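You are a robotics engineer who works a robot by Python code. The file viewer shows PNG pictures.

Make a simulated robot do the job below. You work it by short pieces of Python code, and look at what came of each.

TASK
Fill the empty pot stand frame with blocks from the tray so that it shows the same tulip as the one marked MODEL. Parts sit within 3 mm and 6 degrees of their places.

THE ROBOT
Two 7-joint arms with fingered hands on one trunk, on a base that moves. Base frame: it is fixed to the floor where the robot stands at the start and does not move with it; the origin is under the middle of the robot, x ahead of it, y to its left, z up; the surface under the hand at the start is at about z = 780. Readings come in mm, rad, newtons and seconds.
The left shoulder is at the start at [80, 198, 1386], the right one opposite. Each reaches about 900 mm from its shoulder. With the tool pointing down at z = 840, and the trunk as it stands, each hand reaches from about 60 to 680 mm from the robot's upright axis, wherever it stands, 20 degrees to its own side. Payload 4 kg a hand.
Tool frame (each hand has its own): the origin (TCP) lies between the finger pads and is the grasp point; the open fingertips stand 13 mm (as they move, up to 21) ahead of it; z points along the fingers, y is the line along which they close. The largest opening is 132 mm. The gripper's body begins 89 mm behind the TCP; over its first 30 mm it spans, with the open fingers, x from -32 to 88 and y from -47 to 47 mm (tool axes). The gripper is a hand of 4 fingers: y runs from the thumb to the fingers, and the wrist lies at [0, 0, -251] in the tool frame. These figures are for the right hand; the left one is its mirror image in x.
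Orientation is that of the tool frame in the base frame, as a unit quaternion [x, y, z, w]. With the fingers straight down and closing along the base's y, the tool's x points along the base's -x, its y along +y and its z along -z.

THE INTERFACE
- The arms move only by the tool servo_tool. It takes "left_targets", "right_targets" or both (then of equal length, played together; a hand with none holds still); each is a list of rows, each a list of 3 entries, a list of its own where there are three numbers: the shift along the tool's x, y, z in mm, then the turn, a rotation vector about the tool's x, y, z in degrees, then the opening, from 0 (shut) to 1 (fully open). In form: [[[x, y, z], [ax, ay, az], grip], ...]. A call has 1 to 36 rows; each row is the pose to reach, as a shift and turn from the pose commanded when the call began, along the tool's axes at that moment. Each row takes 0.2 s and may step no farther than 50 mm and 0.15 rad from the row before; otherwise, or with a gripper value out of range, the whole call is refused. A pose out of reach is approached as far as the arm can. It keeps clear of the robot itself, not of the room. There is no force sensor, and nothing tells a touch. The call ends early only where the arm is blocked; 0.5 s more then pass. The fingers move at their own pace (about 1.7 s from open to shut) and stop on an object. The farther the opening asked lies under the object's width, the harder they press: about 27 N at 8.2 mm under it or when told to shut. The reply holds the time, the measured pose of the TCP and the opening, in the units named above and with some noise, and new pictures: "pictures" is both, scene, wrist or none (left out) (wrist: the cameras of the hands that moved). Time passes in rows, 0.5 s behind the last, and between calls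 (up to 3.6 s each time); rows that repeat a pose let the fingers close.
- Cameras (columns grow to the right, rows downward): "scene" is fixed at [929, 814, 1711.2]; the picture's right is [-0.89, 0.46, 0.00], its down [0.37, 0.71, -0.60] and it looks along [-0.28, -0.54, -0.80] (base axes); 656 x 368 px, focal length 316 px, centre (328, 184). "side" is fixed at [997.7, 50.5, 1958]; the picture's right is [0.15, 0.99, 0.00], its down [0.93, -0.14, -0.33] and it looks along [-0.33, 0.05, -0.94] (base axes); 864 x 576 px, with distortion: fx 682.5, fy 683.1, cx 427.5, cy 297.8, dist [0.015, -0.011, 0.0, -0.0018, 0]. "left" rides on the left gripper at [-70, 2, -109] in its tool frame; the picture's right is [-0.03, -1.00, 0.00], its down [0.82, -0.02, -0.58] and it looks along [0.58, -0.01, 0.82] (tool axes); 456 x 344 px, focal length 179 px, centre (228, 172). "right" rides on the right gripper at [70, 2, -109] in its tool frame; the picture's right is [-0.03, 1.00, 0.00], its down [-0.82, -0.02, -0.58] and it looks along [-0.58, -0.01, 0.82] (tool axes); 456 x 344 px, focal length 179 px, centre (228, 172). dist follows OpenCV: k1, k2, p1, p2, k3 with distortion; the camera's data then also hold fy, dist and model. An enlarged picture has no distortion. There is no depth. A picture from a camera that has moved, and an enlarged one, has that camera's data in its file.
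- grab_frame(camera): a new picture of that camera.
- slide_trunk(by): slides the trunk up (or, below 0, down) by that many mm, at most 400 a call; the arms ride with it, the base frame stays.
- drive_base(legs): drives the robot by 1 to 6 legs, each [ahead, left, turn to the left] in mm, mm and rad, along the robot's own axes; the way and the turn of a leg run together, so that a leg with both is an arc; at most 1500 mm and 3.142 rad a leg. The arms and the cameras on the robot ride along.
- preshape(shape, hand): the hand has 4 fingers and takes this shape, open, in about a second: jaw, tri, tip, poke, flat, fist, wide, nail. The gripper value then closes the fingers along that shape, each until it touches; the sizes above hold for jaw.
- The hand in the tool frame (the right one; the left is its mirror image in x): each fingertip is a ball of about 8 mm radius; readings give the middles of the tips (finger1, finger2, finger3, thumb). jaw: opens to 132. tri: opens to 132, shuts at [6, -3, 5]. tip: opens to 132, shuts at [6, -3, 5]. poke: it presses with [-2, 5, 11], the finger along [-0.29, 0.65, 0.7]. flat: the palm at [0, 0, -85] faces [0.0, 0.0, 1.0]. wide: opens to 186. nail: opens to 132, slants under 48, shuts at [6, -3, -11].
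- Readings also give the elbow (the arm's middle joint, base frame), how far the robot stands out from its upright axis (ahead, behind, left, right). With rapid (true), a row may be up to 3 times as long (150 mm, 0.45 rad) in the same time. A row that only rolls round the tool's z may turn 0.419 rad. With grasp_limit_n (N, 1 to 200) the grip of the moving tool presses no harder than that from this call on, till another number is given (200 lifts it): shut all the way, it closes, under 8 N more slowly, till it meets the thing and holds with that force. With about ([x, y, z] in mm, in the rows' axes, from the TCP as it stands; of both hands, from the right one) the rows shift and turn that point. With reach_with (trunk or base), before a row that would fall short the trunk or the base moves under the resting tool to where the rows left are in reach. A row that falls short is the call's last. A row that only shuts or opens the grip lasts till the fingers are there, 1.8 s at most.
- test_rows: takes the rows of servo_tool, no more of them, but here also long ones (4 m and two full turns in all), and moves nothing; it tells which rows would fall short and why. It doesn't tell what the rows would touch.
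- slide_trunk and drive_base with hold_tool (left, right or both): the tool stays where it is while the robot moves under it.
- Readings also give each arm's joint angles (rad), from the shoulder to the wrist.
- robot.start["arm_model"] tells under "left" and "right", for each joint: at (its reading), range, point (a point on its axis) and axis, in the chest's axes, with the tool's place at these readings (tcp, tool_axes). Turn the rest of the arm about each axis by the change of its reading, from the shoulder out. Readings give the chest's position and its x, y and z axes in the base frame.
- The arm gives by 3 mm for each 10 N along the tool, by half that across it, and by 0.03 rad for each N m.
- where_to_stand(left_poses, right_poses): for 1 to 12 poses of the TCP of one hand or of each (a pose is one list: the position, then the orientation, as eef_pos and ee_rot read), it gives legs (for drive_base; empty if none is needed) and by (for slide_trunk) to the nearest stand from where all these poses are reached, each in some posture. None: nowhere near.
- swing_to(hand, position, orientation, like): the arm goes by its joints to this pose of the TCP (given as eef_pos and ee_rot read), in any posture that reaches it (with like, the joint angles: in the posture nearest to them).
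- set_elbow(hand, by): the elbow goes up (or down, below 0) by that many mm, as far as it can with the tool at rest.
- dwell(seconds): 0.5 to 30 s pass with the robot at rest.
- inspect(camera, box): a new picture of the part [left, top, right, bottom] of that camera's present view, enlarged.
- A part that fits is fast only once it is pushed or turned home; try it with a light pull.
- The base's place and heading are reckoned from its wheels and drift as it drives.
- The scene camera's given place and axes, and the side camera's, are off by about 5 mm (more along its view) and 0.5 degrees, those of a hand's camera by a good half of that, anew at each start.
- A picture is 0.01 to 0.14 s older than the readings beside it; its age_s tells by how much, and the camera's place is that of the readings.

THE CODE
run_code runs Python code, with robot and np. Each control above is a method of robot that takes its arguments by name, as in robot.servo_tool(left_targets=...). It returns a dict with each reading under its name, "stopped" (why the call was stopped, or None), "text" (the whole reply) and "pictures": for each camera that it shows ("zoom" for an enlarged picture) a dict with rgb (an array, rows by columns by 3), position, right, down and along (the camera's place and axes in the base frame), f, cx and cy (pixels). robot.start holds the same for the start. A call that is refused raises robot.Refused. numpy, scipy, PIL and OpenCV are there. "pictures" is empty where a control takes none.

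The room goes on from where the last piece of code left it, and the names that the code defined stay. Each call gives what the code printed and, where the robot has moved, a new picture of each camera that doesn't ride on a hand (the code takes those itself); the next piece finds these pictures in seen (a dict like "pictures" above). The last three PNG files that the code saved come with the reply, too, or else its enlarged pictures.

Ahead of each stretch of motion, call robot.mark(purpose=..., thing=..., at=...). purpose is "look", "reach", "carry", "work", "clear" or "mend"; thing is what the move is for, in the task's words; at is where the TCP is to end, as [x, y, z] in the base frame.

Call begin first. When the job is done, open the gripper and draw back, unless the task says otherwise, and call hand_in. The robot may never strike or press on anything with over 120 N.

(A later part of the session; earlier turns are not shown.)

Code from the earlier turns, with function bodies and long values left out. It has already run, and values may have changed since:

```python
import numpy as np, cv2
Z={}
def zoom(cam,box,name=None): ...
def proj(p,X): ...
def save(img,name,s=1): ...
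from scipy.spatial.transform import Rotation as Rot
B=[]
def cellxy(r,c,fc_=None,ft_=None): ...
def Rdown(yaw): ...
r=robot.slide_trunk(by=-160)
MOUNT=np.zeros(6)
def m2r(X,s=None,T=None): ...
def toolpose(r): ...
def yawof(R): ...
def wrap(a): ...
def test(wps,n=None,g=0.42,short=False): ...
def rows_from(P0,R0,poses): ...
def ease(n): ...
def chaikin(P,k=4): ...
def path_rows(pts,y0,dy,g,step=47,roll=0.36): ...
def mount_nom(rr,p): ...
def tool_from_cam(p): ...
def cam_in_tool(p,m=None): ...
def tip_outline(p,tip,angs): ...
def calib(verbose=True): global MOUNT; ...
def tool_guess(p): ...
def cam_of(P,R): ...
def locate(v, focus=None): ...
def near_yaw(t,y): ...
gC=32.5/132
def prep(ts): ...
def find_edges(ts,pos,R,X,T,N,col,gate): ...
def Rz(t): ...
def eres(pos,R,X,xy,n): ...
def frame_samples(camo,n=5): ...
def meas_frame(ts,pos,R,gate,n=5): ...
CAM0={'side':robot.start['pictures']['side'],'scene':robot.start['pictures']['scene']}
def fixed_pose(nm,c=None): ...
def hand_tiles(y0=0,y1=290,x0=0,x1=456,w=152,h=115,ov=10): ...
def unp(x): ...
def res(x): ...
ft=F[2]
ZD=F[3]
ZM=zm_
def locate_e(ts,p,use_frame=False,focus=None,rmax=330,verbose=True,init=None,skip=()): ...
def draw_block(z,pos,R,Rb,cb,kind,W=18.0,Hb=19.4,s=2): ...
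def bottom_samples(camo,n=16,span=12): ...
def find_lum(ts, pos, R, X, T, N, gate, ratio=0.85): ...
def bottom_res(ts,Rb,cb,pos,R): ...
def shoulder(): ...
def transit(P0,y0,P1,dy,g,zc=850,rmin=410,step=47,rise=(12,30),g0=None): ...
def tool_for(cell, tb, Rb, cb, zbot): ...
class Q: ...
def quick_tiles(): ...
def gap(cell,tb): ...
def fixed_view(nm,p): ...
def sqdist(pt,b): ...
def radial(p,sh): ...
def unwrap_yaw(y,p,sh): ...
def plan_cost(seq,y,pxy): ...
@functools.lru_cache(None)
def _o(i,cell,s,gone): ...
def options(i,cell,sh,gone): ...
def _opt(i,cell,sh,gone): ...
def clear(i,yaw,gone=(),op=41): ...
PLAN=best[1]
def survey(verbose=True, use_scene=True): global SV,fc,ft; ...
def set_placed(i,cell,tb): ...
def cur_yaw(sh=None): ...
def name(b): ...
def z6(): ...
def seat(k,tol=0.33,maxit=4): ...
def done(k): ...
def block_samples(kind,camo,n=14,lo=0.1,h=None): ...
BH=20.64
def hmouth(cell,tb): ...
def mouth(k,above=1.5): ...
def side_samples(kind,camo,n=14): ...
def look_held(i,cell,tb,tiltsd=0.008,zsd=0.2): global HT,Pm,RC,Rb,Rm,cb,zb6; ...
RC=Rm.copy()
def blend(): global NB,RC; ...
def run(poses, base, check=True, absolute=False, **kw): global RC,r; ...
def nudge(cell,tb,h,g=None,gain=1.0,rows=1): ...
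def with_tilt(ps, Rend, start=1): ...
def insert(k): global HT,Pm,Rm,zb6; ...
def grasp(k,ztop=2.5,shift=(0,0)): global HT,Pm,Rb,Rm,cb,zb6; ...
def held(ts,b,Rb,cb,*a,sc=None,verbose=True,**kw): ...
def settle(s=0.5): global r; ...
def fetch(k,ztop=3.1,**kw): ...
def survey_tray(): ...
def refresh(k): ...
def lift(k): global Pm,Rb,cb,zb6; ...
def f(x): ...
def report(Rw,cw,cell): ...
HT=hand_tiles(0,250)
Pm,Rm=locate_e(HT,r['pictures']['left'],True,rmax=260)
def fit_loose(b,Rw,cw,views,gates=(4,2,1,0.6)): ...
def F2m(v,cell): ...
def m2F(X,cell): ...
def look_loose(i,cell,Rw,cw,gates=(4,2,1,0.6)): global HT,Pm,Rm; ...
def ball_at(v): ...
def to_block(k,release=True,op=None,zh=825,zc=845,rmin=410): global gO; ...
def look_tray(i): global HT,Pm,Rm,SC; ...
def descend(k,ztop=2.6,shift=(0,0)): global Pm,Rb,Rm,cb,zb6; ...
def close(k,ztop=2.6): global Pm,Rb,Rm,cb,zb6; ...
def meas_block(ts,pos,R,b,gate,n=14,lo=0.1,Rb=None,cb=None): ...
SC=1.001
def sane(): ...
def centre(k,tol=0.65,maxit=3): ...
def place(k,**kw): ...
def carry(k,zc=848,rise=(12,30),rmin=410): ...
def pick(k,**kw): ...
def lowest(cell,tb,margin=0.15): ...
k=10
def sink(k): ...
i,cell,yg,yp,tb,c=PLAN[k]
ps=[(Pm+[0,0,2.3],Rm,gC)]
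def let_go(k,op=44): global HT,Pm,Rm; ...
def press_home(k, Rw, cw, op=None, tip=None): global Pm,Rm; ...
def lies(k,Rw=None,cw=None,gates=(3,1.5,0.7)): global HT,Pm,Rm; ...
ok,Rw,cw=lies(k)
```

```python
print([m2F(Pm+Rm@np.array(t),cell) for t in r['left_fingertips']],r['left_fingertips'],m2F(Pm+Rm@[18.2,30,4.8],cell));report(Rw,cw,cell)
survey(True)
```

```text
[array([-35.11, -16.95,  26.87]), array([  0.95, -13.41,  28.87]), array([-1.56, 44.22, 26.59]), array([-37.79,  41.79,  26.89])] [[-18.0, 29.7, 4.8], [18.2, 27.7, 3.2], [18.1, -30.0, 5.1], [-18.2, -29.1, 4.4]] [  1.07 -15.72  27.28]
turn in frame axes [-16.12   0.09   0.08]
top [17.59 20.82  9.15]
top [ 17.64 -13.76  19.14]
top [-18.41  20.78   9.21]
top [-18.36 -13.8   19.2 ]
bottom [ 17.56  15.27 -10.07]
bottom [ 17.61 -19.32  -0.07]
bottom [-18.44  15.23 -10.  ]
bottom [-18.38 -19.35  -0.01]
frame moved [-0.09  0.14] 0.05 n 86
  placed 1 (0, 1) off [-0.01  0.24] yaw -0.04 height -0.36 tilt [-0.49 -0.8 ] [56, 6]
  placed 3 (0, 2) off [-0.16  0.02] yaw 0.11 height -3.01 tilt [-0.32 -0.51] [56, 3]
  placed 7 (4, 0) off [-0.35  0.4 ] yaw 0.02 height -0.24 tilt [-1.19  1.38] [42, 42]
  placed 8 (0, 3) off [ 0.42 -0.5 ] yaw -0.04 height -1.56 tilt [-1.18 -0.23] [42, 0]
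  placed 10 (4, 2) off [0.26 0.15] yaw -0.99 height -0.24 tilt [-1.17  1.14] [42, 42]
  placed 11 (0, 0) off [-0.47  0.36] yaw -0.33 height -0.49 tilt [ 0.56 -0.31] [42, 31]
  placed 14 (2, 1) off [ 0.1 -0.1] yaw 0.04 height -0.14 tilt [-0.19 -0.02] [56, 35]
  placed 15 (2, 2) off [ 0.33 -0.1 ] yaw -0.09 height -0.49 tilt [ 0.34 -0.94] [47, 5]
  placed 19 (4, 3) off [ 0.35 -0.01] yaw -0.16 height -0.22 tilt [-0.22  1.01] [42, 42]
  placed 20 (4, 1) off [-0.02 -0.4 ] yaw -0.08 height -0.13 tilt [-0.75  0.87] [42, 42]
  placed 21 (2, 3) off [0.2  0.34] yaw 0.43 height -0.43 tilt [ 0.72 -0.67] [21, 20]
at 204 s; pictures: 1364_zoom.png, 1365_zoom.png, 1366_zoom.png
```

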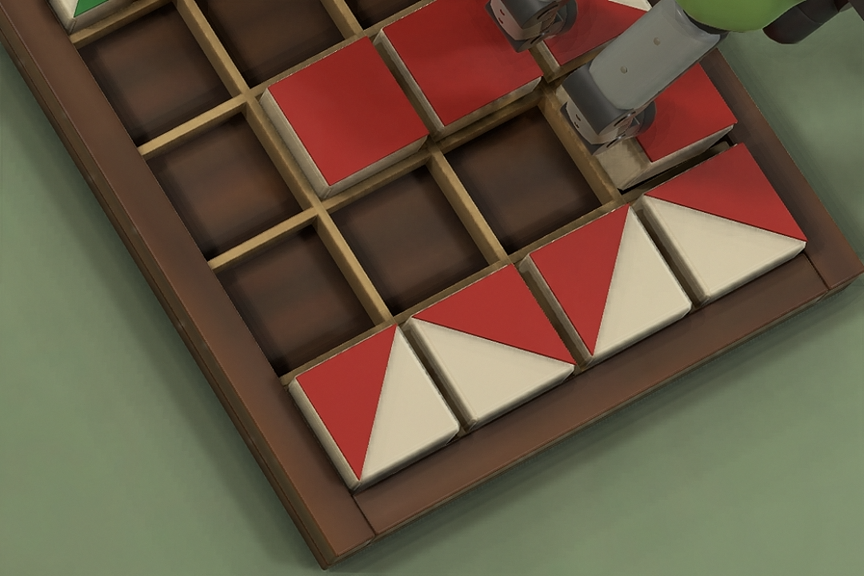

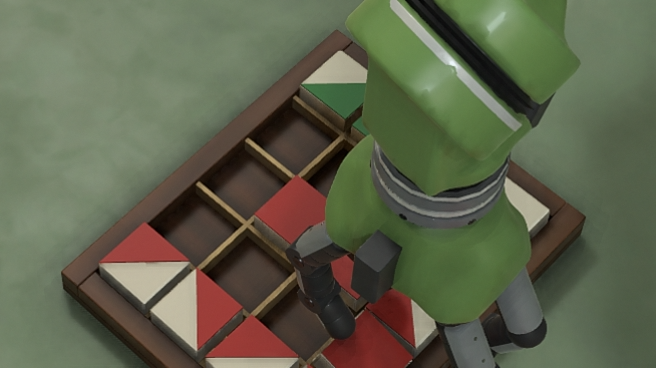

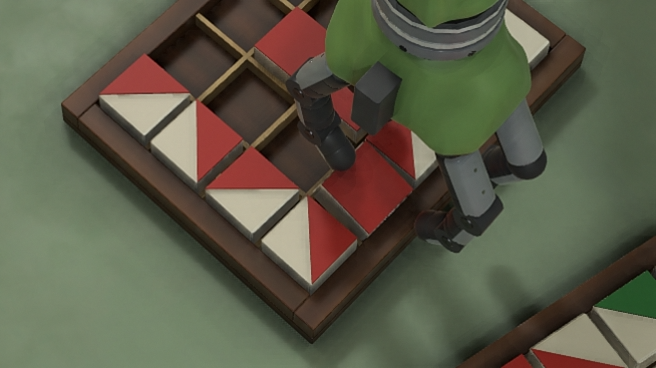

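```python
tip=np.array([18.2,30,4.8]);Pc=F2m([1.07,-15.5,19.6],cell)-Rm@tip   # where the hand is commanded to be
pts=[[0.3,-14.5,27.5],[0,-11,30],[0,-9.8,28.5],[0,-9.8,26.8],[0,-12,27.4],[0,-14.5,28.1],[0,-17,28.5],[0,-17,28.5]]
G=[F2m(p,cell)-Rm@tip for p in pts]
robot.mark(purpose='mend',thing='red block wedged in its cell',at=[float(a) for a in m2r(G[-1])])
run([(g,Rm,44/132) for g in G],(Pc,Rm),check=False)
ok,Rw2,cw2=lies(k,Rz(tb),F2m([0,-1,19],cell),gates=(6,4,2,1,0.7));report(Rw2,cw2,cell);print(m2F(Pm+Rm@tip,cell),r['left_fingertips'])
```

```text
t 205.6 rows 8 stopped None w 44.4 q [1.721, 0.511, 0.461, 0.874, 2.274, 2.335, 0.204] chest z 1248.2
locate: off readings [ 0.57 -2.78  0.46] [-0.07 -0.33  0.14] {1: 14, 3: 15, 7: 24, 8: 19, 14: 56, 15: 34, 19: 36, 20: 7, 21: 36, 26: 19, 27: 47, 30: 42, 31: 21, 34: 24, 43: 21, 'frame': 53} mad 0.083
[74] mad 0.021165338086728686
   lies at [-0.27  3.6   3.68] lean [-0.01 15.95]
turn in frame axes [-16.17   0.02   0.15]
top [17.7  20.75  9.19]
top [ 17.76 -13.82  19.22]
top [-18.3   20.69   9.21]
top [-18.24 -13.88  19.23]
bottom [ 17.71  15.18 -10.02]
bottom [ 17.77 -19.39   0.01]
bottom [-18.29  15.12 -10.  ]
bottom [-18.23 -19.45   0.02]
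[ -0.73 -17.22  28.29] [[-18.0, 29.7, 4.8], [18.2, 29.1, 6.0], [18.1, -30.0, 5.1], [-18.2, -29.1, 4.4]]
at 206 s; pictures: scene, side, drop.png, cv.png
```

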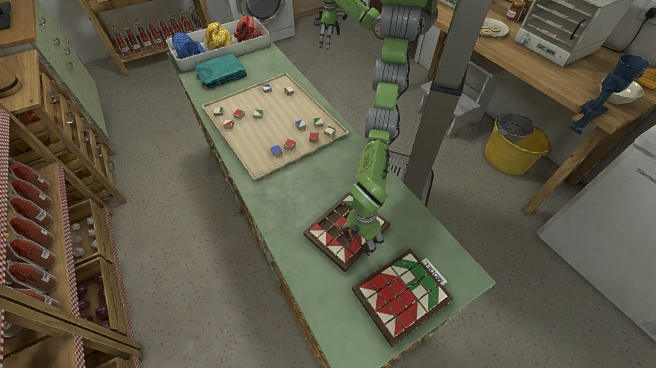

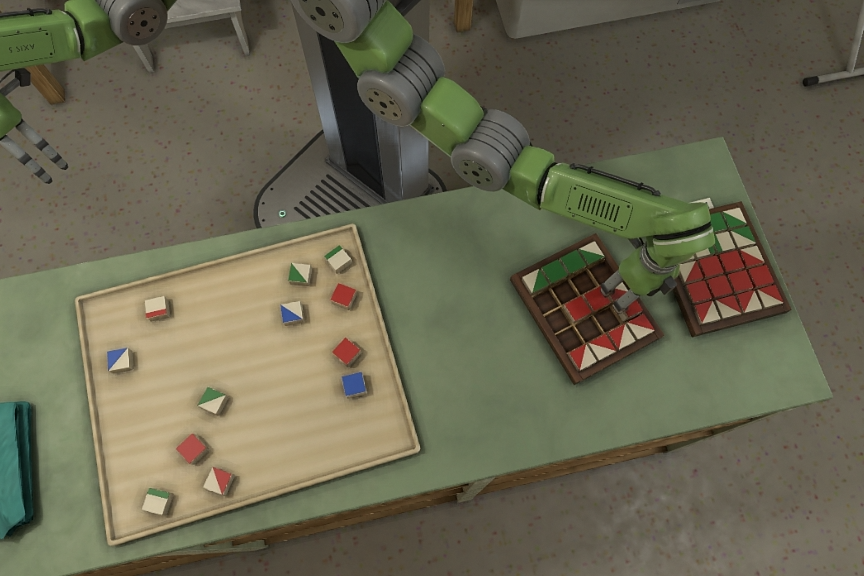

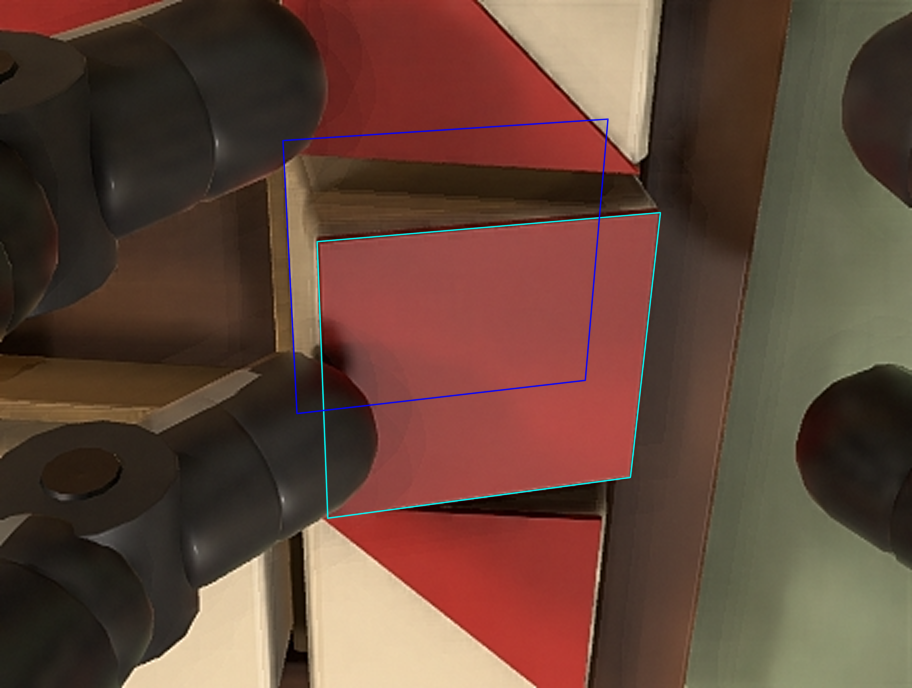

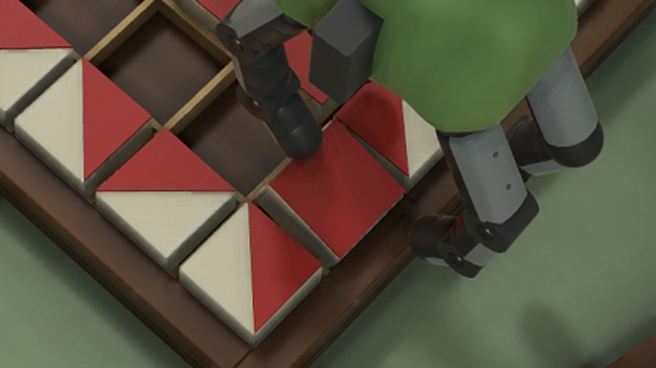

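```python
import inspect as _ins
print(k,i,cell,tb,Rw,cw)
r['pictures']=robot.grab_frame(camera='left')['pictures']
Rw,cw=look_loose(i,cell,Rw,cw,(2,1,0.6))
print(Pm,Rm,RC)
```

```text
10 13 (3, 3) 0.3352833430733913 [[ 0.94 -0.32 -0.09]
 [ 0.33  0.91  0.26]
 [-0.   -0.28  0.96]] [664.49 461.06 811.55]
locate: off readings [ 0.57 -2.78  0.46] [-0.07 -0.33  0.14] {1: 14, 3: 15, 7: 24, 8: 19, 14: 56, 15: 33, 19: 36, 20: 7, 21: 36, 26: 19, 27: 48, 30: 42, 31: 21, 34: 24, 43: 21, 'frame': 52} mad 0.08
[73, 48, 84] mad 0.07429274438079045
turn in frame axes [-16.49  -0.2    0.02]
top [17.47 20.67  9.55]
top [ 17.44 -13.85  19.77]
top [-18.53  20.67   9.42]
top [-18.56 -13.85  19.64]
bottom [17.54 14.99 -9.63]
bottom [ 17.5  -19.53   0.59]
bottom [-18.46  14.99  -9.76]
bottom [-18.5  -19.53   0.46]
tips [array([-36.9 , -18.54,  28.32]), array([ -0.77, -16.32,  27.1 ]), array([-3.52, 42.72, 28.09]), array([-39.74,  40.19,  28.81])]
[642.85 462.45 829.95] [[ 0.93  0.37 -0.  ]
 [ 0.37 -0.93  0.  ]
 [-0.   -0.   -1.  ]] [[ 0.93  0.37 -0.  ]
 [ 0.37 -0.93  0.  ]
 [-0.   -0.   -1.  ]]
at 206 s; pictures: fit.png, sv.png, cv.png
```

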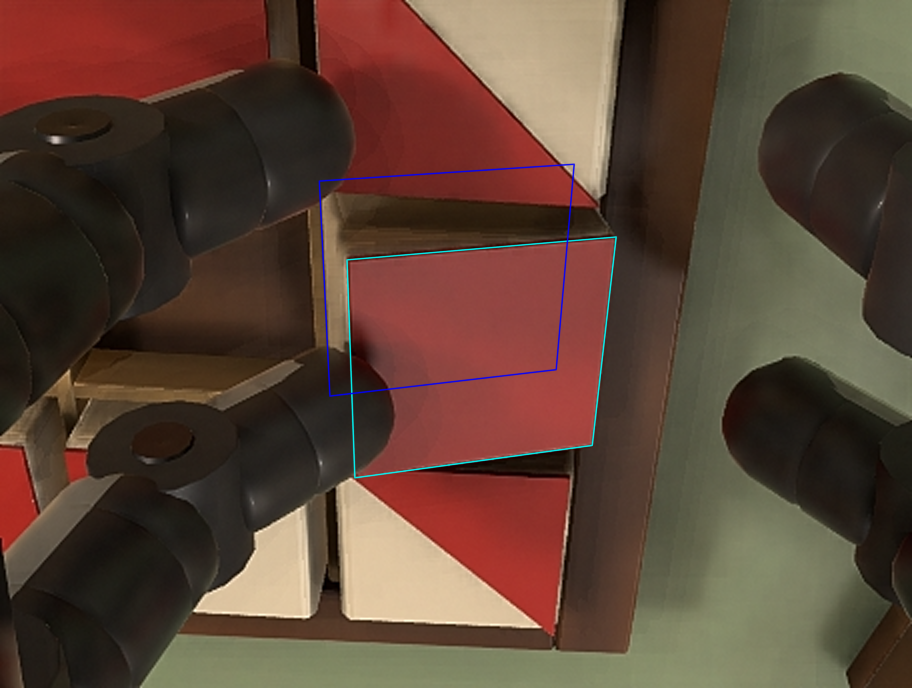

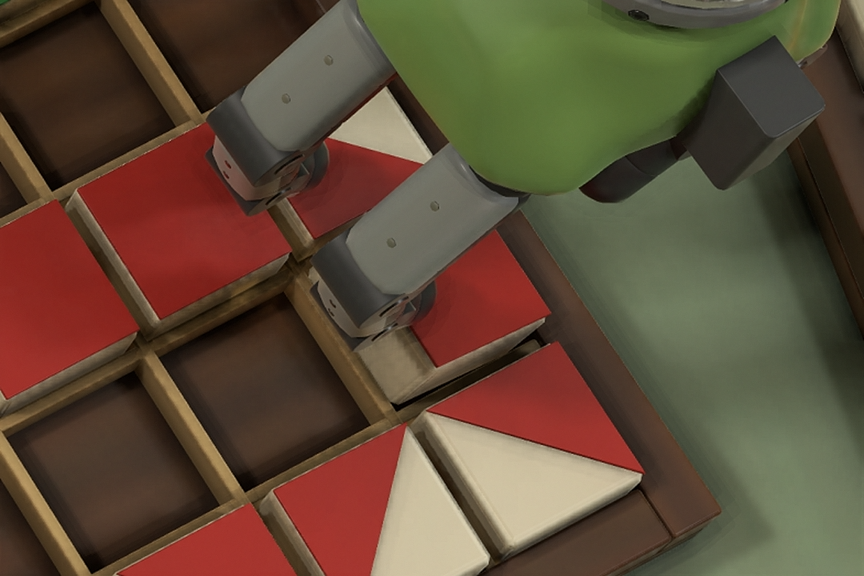

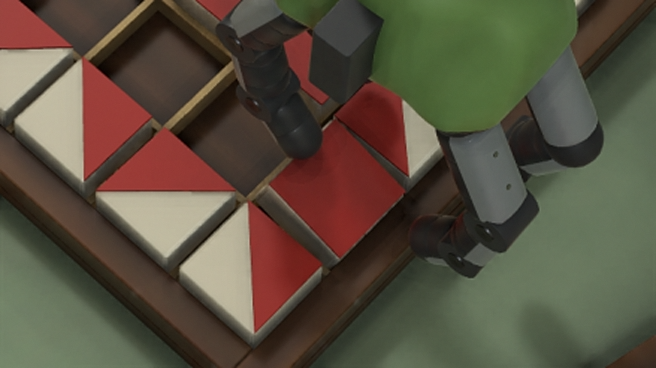

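```python
def Rx(t): return Rot.from_rotvec([t,0,0]).as_matrix()
def Ry(t): return Rot.from_rotvec([0,t,0]).as_matrix()
NP_=np.array([-18.2,0,4.8])
def pair_pose(M,pitch,roll,cell,yaw=0):
    R=Rz(ft+yaw)@Rx(np.radians(roll))@Ry(-np.radians(pitch))@Rdown(0);return F2m(M,cell)-R@NP_,R
def tips_in(cell,P,R,op): return np.array([m2F(P+R@np.array([18.2*sx,(op/2+8)*sy,4.8]),cell) for sx in (-1,1) for sy in (1,-1)])
print(tips_in(cell,Pm,Rm,44))
way=[((-36,6,30),2,1.5),((-24,2.5,28),9,0.5),((-8,2,24.5),16,0),((-0.5,2,18.5),21,0),((-0.5,2,16),22,0),((-0.5,2,16),22,0)]
ps=[]
for M,p_,y_ in way:
    P,R=pair_pose(M,p_,0,cell,np.radians(y_));ps.append((P,R,44/132));print(np.round(tips_in(cell,P,R,44),1).tolist())
rows=rows_from(Pm,RC,[(P,R@Rm.T@RC,g) for P,R,g in ps]);print(robot.test_rows(left_targets=rows)['text'].split('\n')[0])
robot.mark(purpose='mend',thing='red block wedged in its cell',at=[float(a) for a in m2r(ps[-1][0])])
run(ps,(Pm,Rm),check=False)
Rw,cw=look_loose(i,cell,Rw,cw,(3,1.5,0.7));print(tips_in(cell,Pm,Rm,44));print(np.degrees(Rot.from_matrix(Rm@ps[-1][1].T).as_rotvec()))
```

```text
[[-37.09 -18.85  28.32]
 [-39.78  41.09  28.41]
 [ -0.72 -17.22  28.3 ]
 [ -3.42  42.72  28.39]]
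[[-35.2, -24.0, 30.0], [-36.8, 36.0, 30.0], [1.2, -23.0, 31.3], [-0.4, 36.9, 31.3]]
[[-23.7, -27.5, 28.0], [-24.3, 32.5, 28.0], [12.2, -27.2, 33.7], [11.7, 32.8, 33.7]]
[[-8.0, -28.0, 24.5], [-8.0, 32.0, 24.5], [27.0, -28.0, 34.5], [27.0, 32.0, 34.5]]
[[-0.5, -28.0, 18.5], [-0.5, 32.0, 18.5], [33.5, -28.0, 31.5], [33.5, 32.0, 31.5]]
[[-0.5, -28.0, 16.0], [-0.5, 32.0, 16.0], [33.2, -28.0, 29.6], [33.2, 32.0, 29.6]]
[[-0.5, -28.0, 16.0], [-0.5, 32.0, 16.0], [33.2, -28.0, 29.6], [33.2, 32.0, 29.6]]
every row is in reach
t 207.3 rows 6 stopped None w 45.1 q [1.768, 0.316, 0.403, 1.21, 2.716, 1.951, 0.382] chest z 1248.2
locate: off readings [-0.94 -2.59  0.34] [-0.34 -0.15  0.09] {7: 42, 10: 28, 14: 56, 15: 56, 19: 32, 20: 12, 21: 42, 26: 35, 27: 19, 39: 25, 42: 38, 43: 52, 'frame': 29} mad 0.081
[84, 51, 95] mad 0.08329513874273414
turn in frame axes [-16.77  -0.26   0.07]
top [17.43 20.7   9.41]
top [ 17.42 -13.77  19.8 ]
top [-18.57  20.66   9.25]
top [-18.58 -13.81  19.63]
bottom [17.52 14.93 -9.74]
bottom [ 17.51 -19.54   0.65]
bottom [-18.48  14.89  -9.9 ]
bottom [-18.49 -19.58   0.48]
tips [array([ -0.21, -27.4 ,  15.4 ]), array([ 33.28, -27.36,  28.62]), array([33.3 , 32.34, 28.66]), array([-0.61, 31.4 , 15.7 ])]
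[[ -0.4  -27.7   15.33]
 [ -0.46  32.3   15.33]
 [ 33.35 -27.66  28.98]
 [ 33.28  32.34  28.97]]
[ 0.   -0.02  0.06]
at 207 s; pictures: scene, side, fit.png, sv.png, cv.png
```

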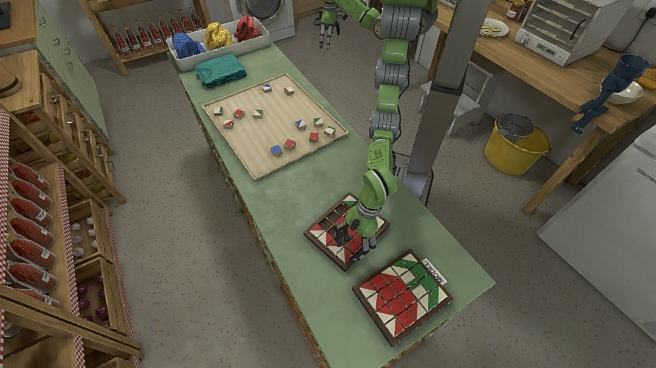

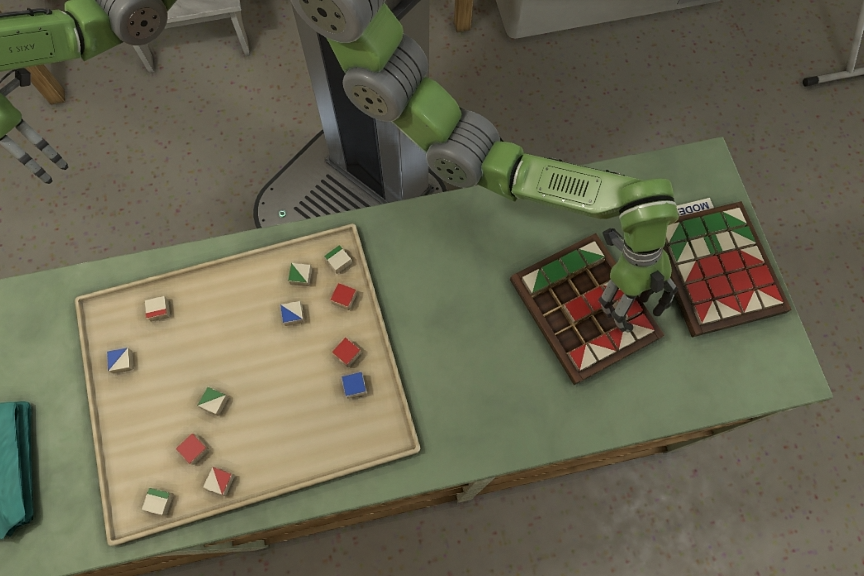

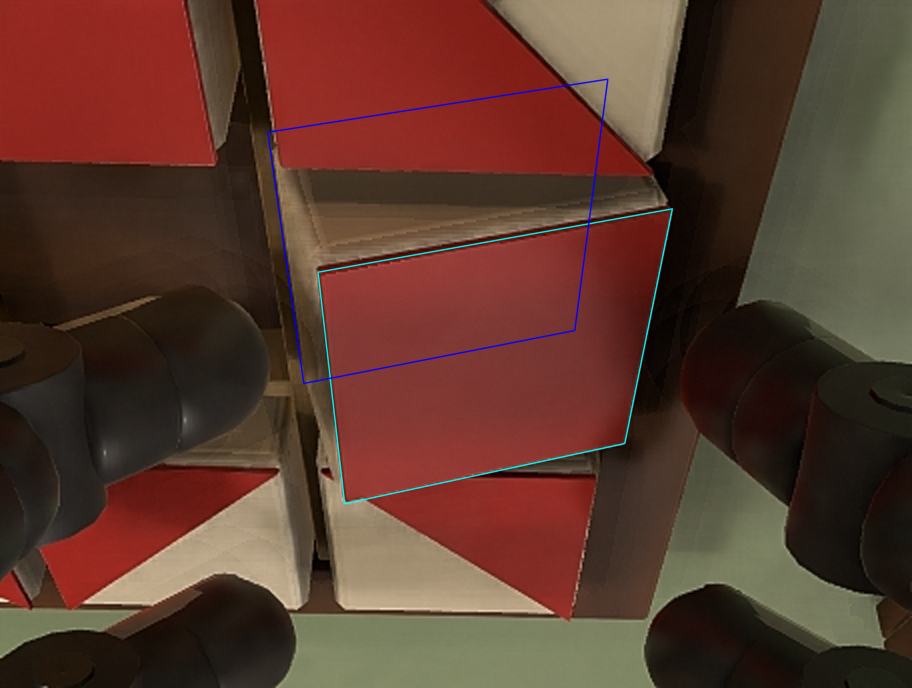

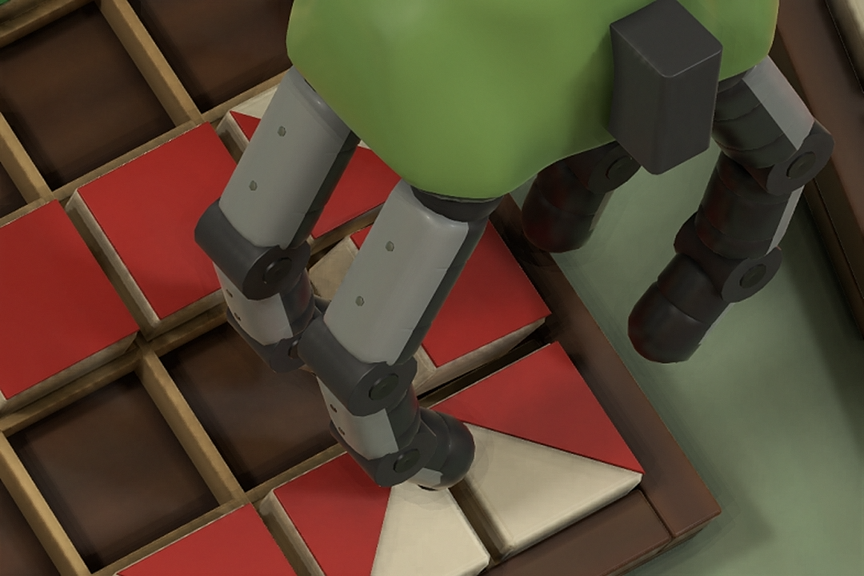

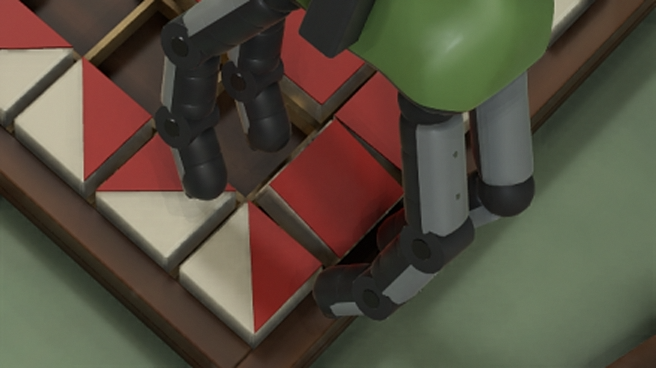

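```python
P0_,R0_=pair_pose((-0.5,1.9,12.1),22,0,cell)
E0=np.array([0,-19.55,0.55]);gP=33/132
def moved(th,E):
    Q=Rz(ft)@Rx(np.radians(16.6-th))@Rz(-ft);return F2m((0,*E),cell)+Q@(P0_-F2m(E0,cell)),Q@R0_
ps=[(P0_,R0_,44/132),(P0_,R0_,gP)]
for th,E in ((11,(-19.3,1.3)),(6,(-18.4,1.6)),(5,(-17.4,1.2)),(4,(-17.5,-0.6)),(3,(-17.8,-1.7))):
    P,R=moved(th,E);ps.append((P,R,gP));print(th,np.round(tips_in(cell,P,R,36.5),1).tolist())
robot.mark(purpose='mend',thing='red block wedged in its cell',at=[float(a) for a in m2r(ps[-1][0])])
run(ps,(Pm,Rm),check=False)
Q=Rz(ft)@Rx(np.radians(13.6))@Rz(-ft);Rw2=Q@Rw;cw2=F2m((0,-17.8,-1.7),cell)+Q@(cw-F2m(E0,cell))
Rw2,cw2=look_loose(i,cell,Rw2,cw2,(4,2,1,0.6));print(tips_in(cell,Pm,Rm,36.5))
```

```text
11 [[-0.5, -25.2, 12.3], [-0.5, 27.0, 17.4], [33.2, -26.5, 25.9], [33.2, 25.7, 31.0]]
6 [[-0.5, -25.2, 12.1], [-0.5, 26.4, 21.7], [33.2, -27.8, 25.5], [33.2, 23.9, 35.1]]
5 [[-0.5, -24.4, 11.5], [-0.5, 27.0, 22.1], [33.2, -27.2, 24.9], [33.2, 24.3, 35.5]]
4 [[-0.5, -24.7, 9.6], [-0.5, 26.5, 21.1], [33.2, -27.7, 22.9], [33.2, 23.6, 34.4]]
3 [[-0.5, -25.2, 8.4], [-0.5, 25.8, 20.7], [33.2, -28.4, 21.7], [33.2, 22.6, 34.0]]
t 209.7 rows 7 stopped None w 33.0 q [1.658, 0.209, 0.422, 1.326, 2.548, 1.822, 0.466] chest z 1248.2
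locate: off readings [-1.4  -2.7  -1.13] [-0.37 -0.23  0.17] {7: 42, 10: 26, 14: 47, 15: 56, 19: 30, 20: 11, 21: 42, 26: 40, 27: 49, 30: 13, 38: 19, 42: 56, 43: 54, 'frame': 27} mad 0.15
[65, 48, 45] mad 0.06590847710388191
turn in frame axes [-17.35  -0.17   0.34]
top [17.67 21.55  8.9 ]
top [ 17.84 -12.82  19.63]
top [-18.33  21.35   8.82]
top [-18.16 -13.01  19.55]
bottom [ 17.75  15.58 -10.19]
bottom [ 17.91 -18.78   0.54]
bottom [-18.25  15.39 -10.27]
bottom [-18.09 -18.98   0.46]
tips [array([  0.26, -24.77,   8.27]), array([ 33.88, -26.56,  21.65]), array([33.28, 19.85, 32.67]), array([ 0.03, 23.19, 19.26])]
[[ -0.03 -25.93   8.21]
 [ -0.14  25.12  20.43]
 [ 33.73 -29.03  21.44]
 [ 33.62  22.03  33.66]]
at 210 s; pictures: scene, side, fit.png, sv.png, cv.png
```

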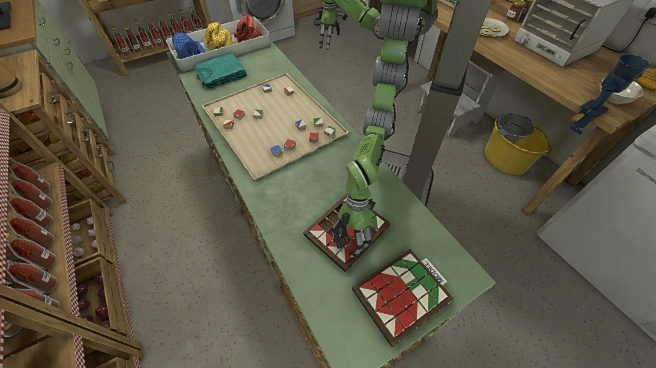

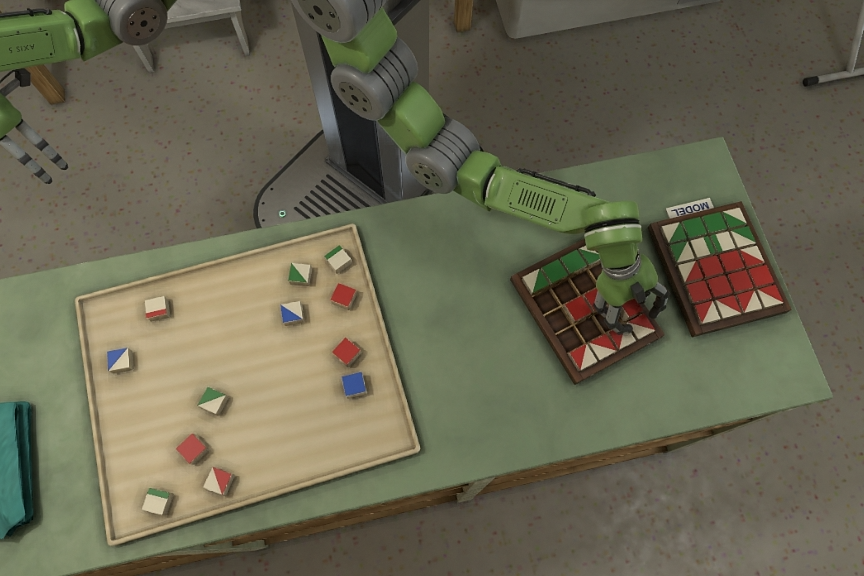

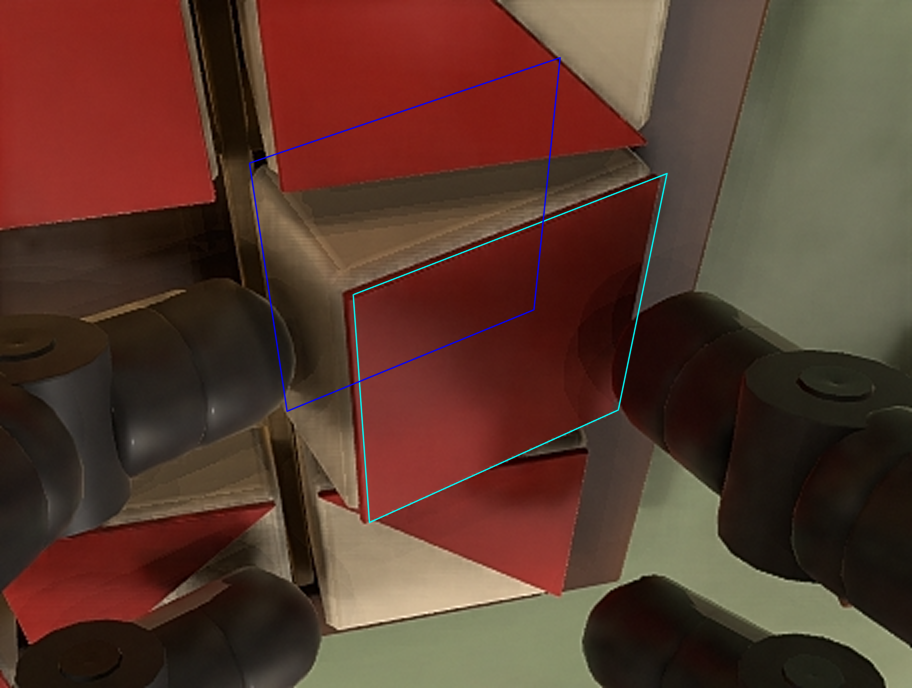

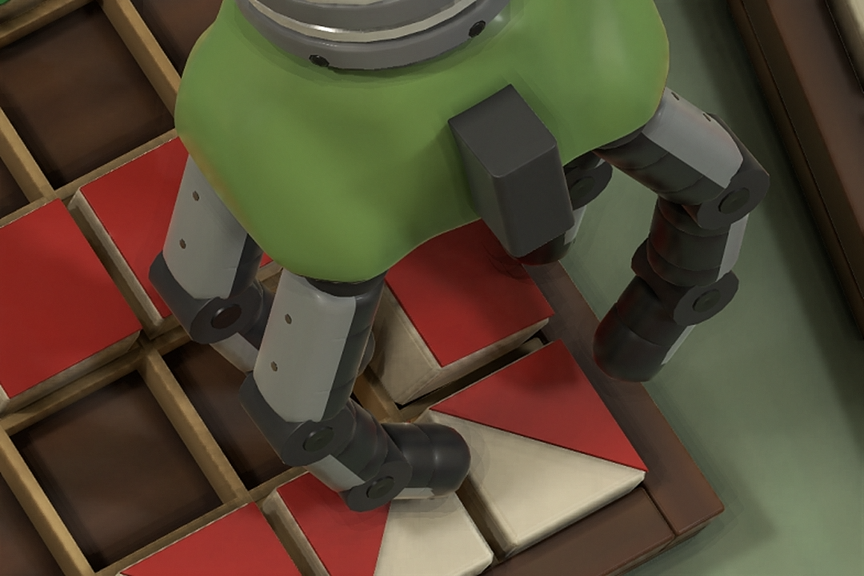

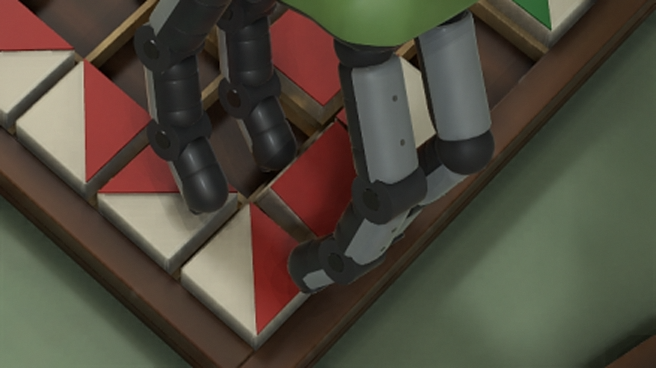

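```python
survey(True)
r['pictures']=robot.grab_frame(camera='left')['pictures']
Rw,cw=look_loose(i,cell,Rw2,cw2,(2,1,0.6));print(tips_in(cell,Pm,Rm,33))
print(r['text'])
```

```text
frame moved [-0.31  0.62] 0.14 n 80
  placed 1 (0, 1) off [ 0.03 -0.25] yaw -0.18 height -2.77 tilt [-0.3  -0.55] [56, 0]
  placed 3 (0, 2) off [-0.17  0.18] yaw 0.17 height -0.01 tilt [-0.41 -0.67] [56, 25]
  placed 7 (4, 0) off [-0.34  0.44] yaw 0.02 height -0.18 tilt [-1.12  0.96] [42, 42]
  placed 8 (0, 3) off [ 0.38 -0.27] yaw 0.03 height -0.1 tilt [-0.03 -1.04] [35, 40]
  placed 10 (4, 2) off [0.33 0.15] yaw -1.01 height -0.23 tilt [-1.01  0.31] [26, 19]
  placed 11 (0, 0) off [-0.48  0.36] yaw -0.4 height -0.54 tilt [-0.18 -0.06] [42, 7]
  placed 14 (2, 1) off [ 0.13 -0.79] yaw -0.1 height -2.9 tilt [ 0.56 -0.41] [56, 0]
  placed 15 (2, 2) off [ 0.4  -0.07] yaw -0.1 height -0.11 tilt [-0.   -0.32] [26, 20]
  placed 19 (4, 3) off [0.35 0.04] yaw -0.19 height -0.14 tilt [-0.31  0.77] [42, 34]
  placed 20 (4, 1) off [-0.02 -0.36] yaw -0.12 height -0.12 tilt [-0.57  0.92] [42, 42]
  placed 21 (2, 3) off [ 0.43 -0.35] yaw 0.29 height 0.0 tilt [0. 0.] [0, 0]
locate: off readings [-1.55 -2.05 -1.24] [-0.38 -0.23  0.16] {7: 42, 10: 27, 14: 43, 15: 56, 19: 30, 20: 11, 21: 38, 26: 40, 27: 44, 30: 15, 38: 18, 42: 56, 43: 50, 'frame': 26} mad 0.095
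[70, 49, 45] mad 0.04815664476005273
turn in frame axes [-17.39   0.01   0.21]
top [18.01 20.71  8.96]
top [ 18.02 -13.64  19.72]
top [-17.99  20.7    8.95]
top [-17.98 -13.65  19.71]
bottom [ 18.02  14.74 -10.12]
bottom [ 18.03 -19.62   0.64]
bottom [-17.98  14.72 -10.13]
bottom [-17.97 -19.63   0.63]
tips [array([  0.5 , -24.88,   8.18]), array([ 34.11, -26.76,  21.54]), array([33.63, 19.65, 32.55]), array([ 0.39, 23.08, 19.15])]
[[  0.2  -24.35   8.51]
 [  0.22  23.31  19.91]
 [ 33.96 -27.53  21.74]
 [ 33.98  20.13  33.14]]
time: 209.7
left_eef_pos: [681.5, 462.6, 824.3]
left_ee_rot: [0.965, 0.138, 0.168, -0.147]
left_width: 33.0
left_shape: tip
left_fingertips: [[-18.0, 25.1, 5.1], [18.2, 23.8, 5.2], [17.7, -23.9, 5.1], [-18.3, -24.1, 5.5]]
left_joint angles: [1.658, 0.209, 0.422, 1.326, 2.548, 1.822, 0.466]
left_elbow: [406.1, 160.6, 968.2]
right_eef_pos: [217.9, -566.1, 874.0]
right_ee_rot: [0.409, 0.912, 0.001, 0.0]
right_width: 132.1
right_shape: jaw
right_fingertips: [[16.5, 74.1, 5.5], [-18.7, 73.9, 4.4], [-17.9, -73.4, 5.0], [17.6, -74.0, 5.0]]
right_joint angles: [0.166, -0.192, 1.155, 1.091, 1.873, 2.833, 0.136]
right_elbow: [65.4, -324.9, 1017.8]
left joints allow a turn about the tool's z of: [3.491, -2.443]
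trunk travel left (down, up): [-657.0, 183.0]
robot x, y, heading: [94.2, -27.8, -0.843]
stands out: [540.0, 275.0, 804.0, 347.0]
chest position: [95.0, -26.1, 1248.2]
chest axes: [[0.6644, -0.7473, -0.001], [0.7473, 0.6644, -0.0011], [0.0015, 0.0, 1.0]]
at 210 s; pictures: fit.png, sv.png, cv.png
```

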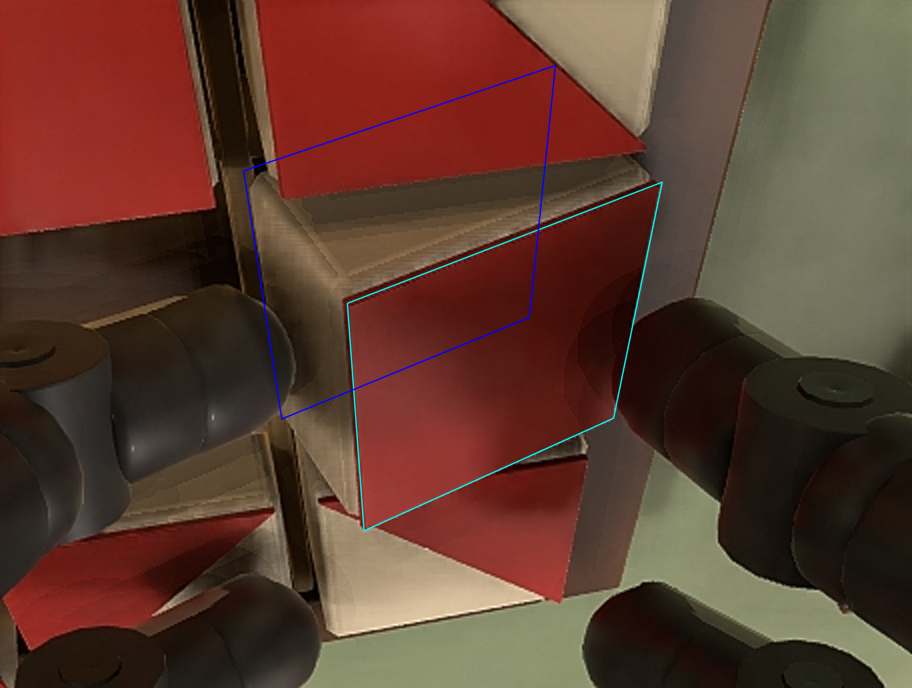

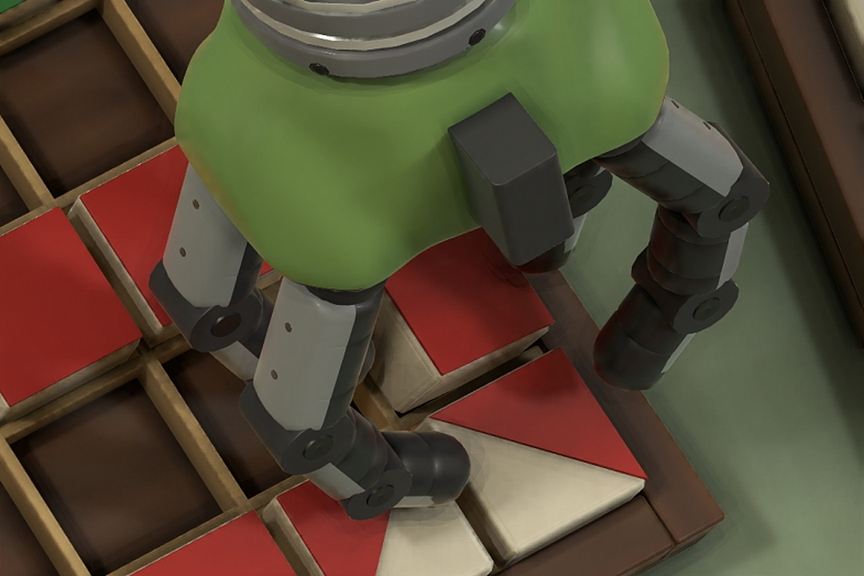

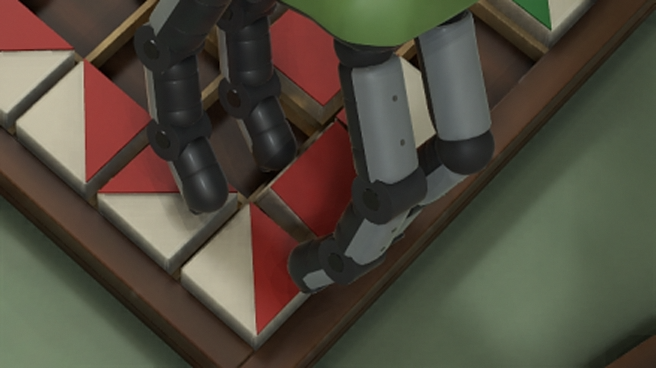

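```python
p1=zoom('right',[0,0,456,344]);save(p1,'rh')
p2=zoom('left',[90,60,370,271]);save(p2,'lh')
p3=zoom('side',[590,275,680,335]);save(p3,'sh')
print(list(Z.keys())[:60])
import os;print(sorted(os.listdir('.'))[:80])
```

```text
['s_model', 's_frame', 's_tray', 'c_frame', 'c_model', 'c_tray', 'a', 'b', 'c', 's_rh', 's_lh', 'c_h', 'd', 'e', 'f', 'lb', 'sb', 'cb']
['.link', '.mark', '.new', '.shown', 'blk.png', 'blk0.png', 'blk2.png', 'cl.png', 'cmp.png', 'cv.png', 'drop.png', 'fit.png', 'fit2.png', 'h2.png', 'h3.png', 'hands.png', 'held.png', 'l.png', 'lh.png', 'now.json', 'pick.png', 'pics', 'printed.txt', 'rect.png', 'rh.png', 'rim.png', 'scene.png', 'sh.png', 'side.png', 'sl.png', 'sv.png', 't.png', 'tips.png']
at 210 s; pictures: rh.png, lh.png, sh.png
```

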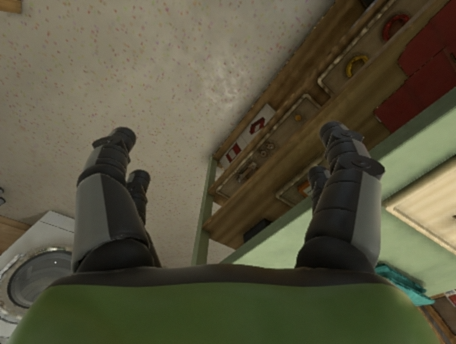

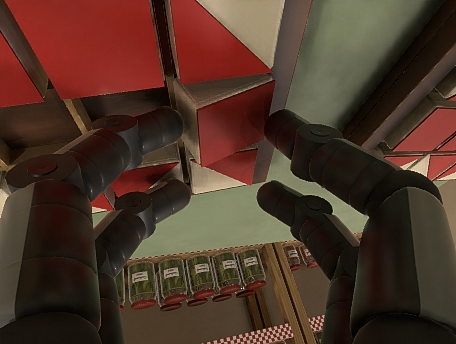

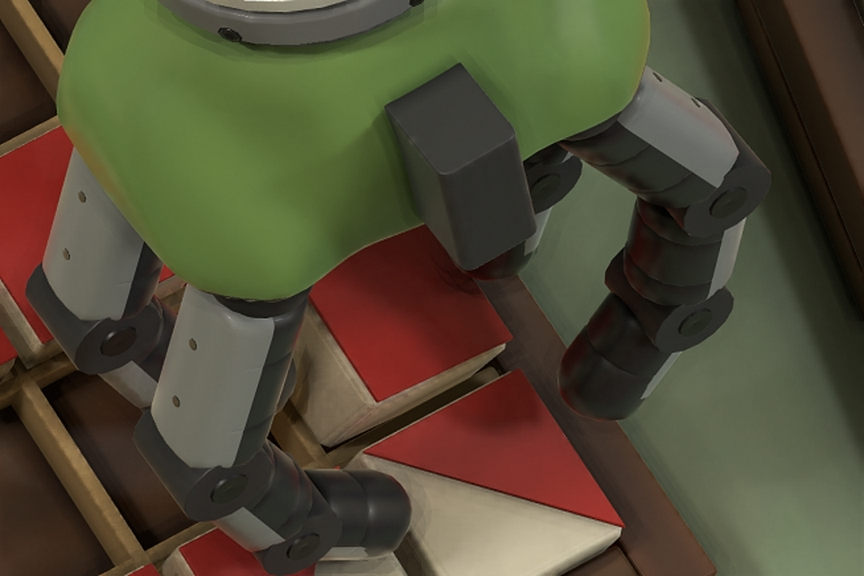

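```python
from scipy.ndimage import map_coordinates,gaussian_filter
cp,cR=cam_of(np.zeros(3),np.eye(3));print(cp,cR,MOUNT,SC)
tipsr=np.mean([robot.grab_frame(camera='left').get('left_fingertips',r['left_fingertips']) for _ in range(6)],0);print(tipsr)
ims=[]
for t in tipsr:
    Q=(t-cp)@cR;u=Q[:2]/Q[2]*179.1+[228,172];z=zoom('left',[int(u[0]-38),int(u[1]-28),int(u[0]+38),int(u[1]+29)]);im=z['rgb'].copy()
    im=np.clip(255*(im/255.)**0.6,0,255).astype(np.uint8)
    d=Q/np.linalg.norm(Q);e1=np.cross(d,[0,1,0]);e1/=np.linalg.norm(e1);e2=np.cross(d,e1);al=np.arcsin(8/np.linalg.norm(Q))
    # ray in the full camera -> pixel of the zoom
    full=robot.grab_frame(camera='left')['pictures']['left'];Rf=np.array([full['right'],full['down'],full['along']]).T;Rz_=np.array([z['right'],z['down'],z['along']]).T
    for ph in np.linspace(0,2*np.pi,60):
        v=d*np.cos(al)+np.sin(al)*(e1*np.cos(ph)+e2*np.sin(ph));p=v[:2]/v[2]*z['f']+[z['cx'],z['cy']];cv2.circle(im,(int(round(p[0])),int(round(p[1]))),1,(0,255,255),-1)
    ims.append(cv2.resize(im,(456,342)));print(z['f'],z['cx'],z['cy'],z['rgb'].shape)
save(np.vstack([np.hstack([ims[0],ims[3]]),np.hstack([ims[1],ims[2]])]),'tips')
```

```text
[ -70.35    2.14 -109.37] [[-0.03  0.82  0.58]
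 [-1.   -0.02 -0.02]
 [-0.   -0.58  0.82]] [-0.3   0.23 -0.99  0.    0.    0.  ] 0.9986299160122623
[[-18.   25.1   5.1]
 [ 18.2  23.8   5.2]
 [ 17.7 -23.9   5.1]
 [-18.3 -24.1   5.5]]
1074.8 444.0 379.0 (344, 456, 3)
1074.8 408.0 127.0 (344, 456, 3)
1074.8 54.0 121.0 (344, 456, 3)
1074.8 18.0 373.0 (344, 456, 3)
at 210 s; pictures: tips.png
```

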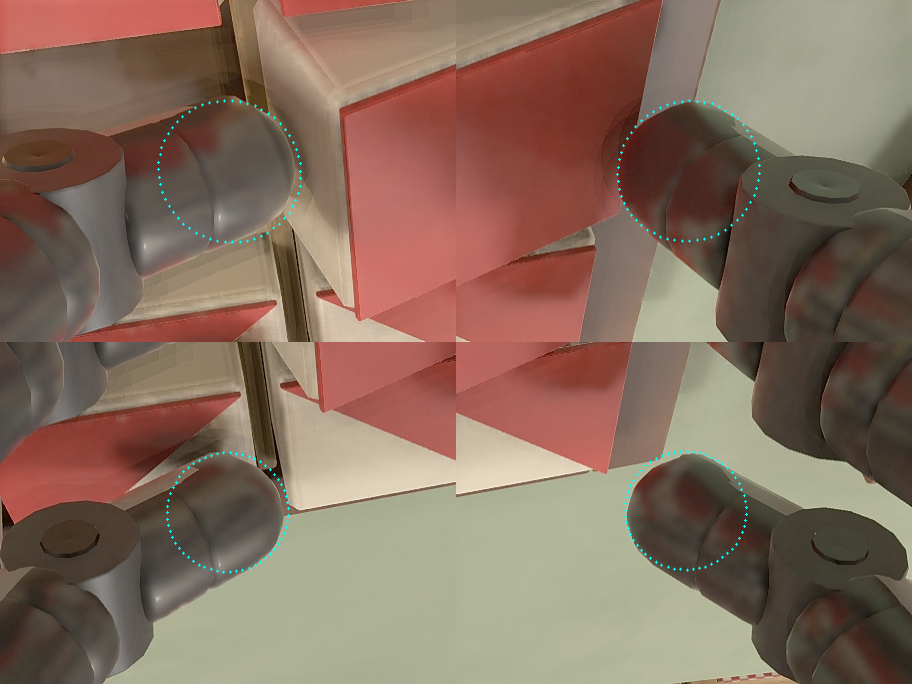

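```python
def ray_to_x(u,v,cx,cy,f,x,cp=cp,cR=cR):
    d=cR@np.array([(u-cx)/f,(v-cy)/f,1]);return cp+d*(x-cp[0])/d[0]
for (u,v,cx,cy,t) in ((38,155,444,379,tipsr[0]),(825-456,186,18,373,tipsr[3]),(70,539-342,408,127,tipsr[1]),(840-456,546-342,54,121,tipsr[2])):
    for dx in (9,10.5):
        X=ray_to_x(u,v*344/342,cx,cy,1074.8,t[0]-dx);d=t-X;print(dx,X,'len',np.hypot(d[1],d[2]).round(1),'slant',np.degrees(np.arctan2(abs(d[1]),d[2])).round(1))
z=zoom('right',[300,110,400,185]);im=np.clip(255*(z['rgb']/255.)**0.6,0,255).astype(np.uint8);print(z['f'],z['cx'],z['cy'])
z2=zoom('right',[60,110,160,185]);im2=np.clip(255*(z2['rgb']/255.)**0.6,0,255).astype(np.uint8);print(z2['f'],z2['cx'],z2['cy'])
save(np.hstack([im2,im]),'rh')
z=zoom('side',[0,110,100,190]);save(z,'sh')
```

```text
9 [-27.    40.19 -11.68] len 22.6 slant 42.0
10.5 [-28.5   38.87 -15.06] len 24.4 slant 34.3
9 [-27.3  -32.13 -16.9 ] len 23.8 slant 19.7
10.5 [-28.8  -30.93 -20.12] len 26.5 slant 14.9
9 [  9.2   39.12 -12.17] len 23.2 slant 41.4
10.5 [  7.7   38.42 -14.  ] len 24.1 slant 37.3
9 [  8.7  -38.47 -12.94] len 23.2 slant 38.9
10.5 [  7.2  -37.7  -14.77] len 24.2 slant 34.8
816.8 -328.3 283.7
816.8 766.1 283.7
at 210 s; pictures: rh.png, sh.png
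```

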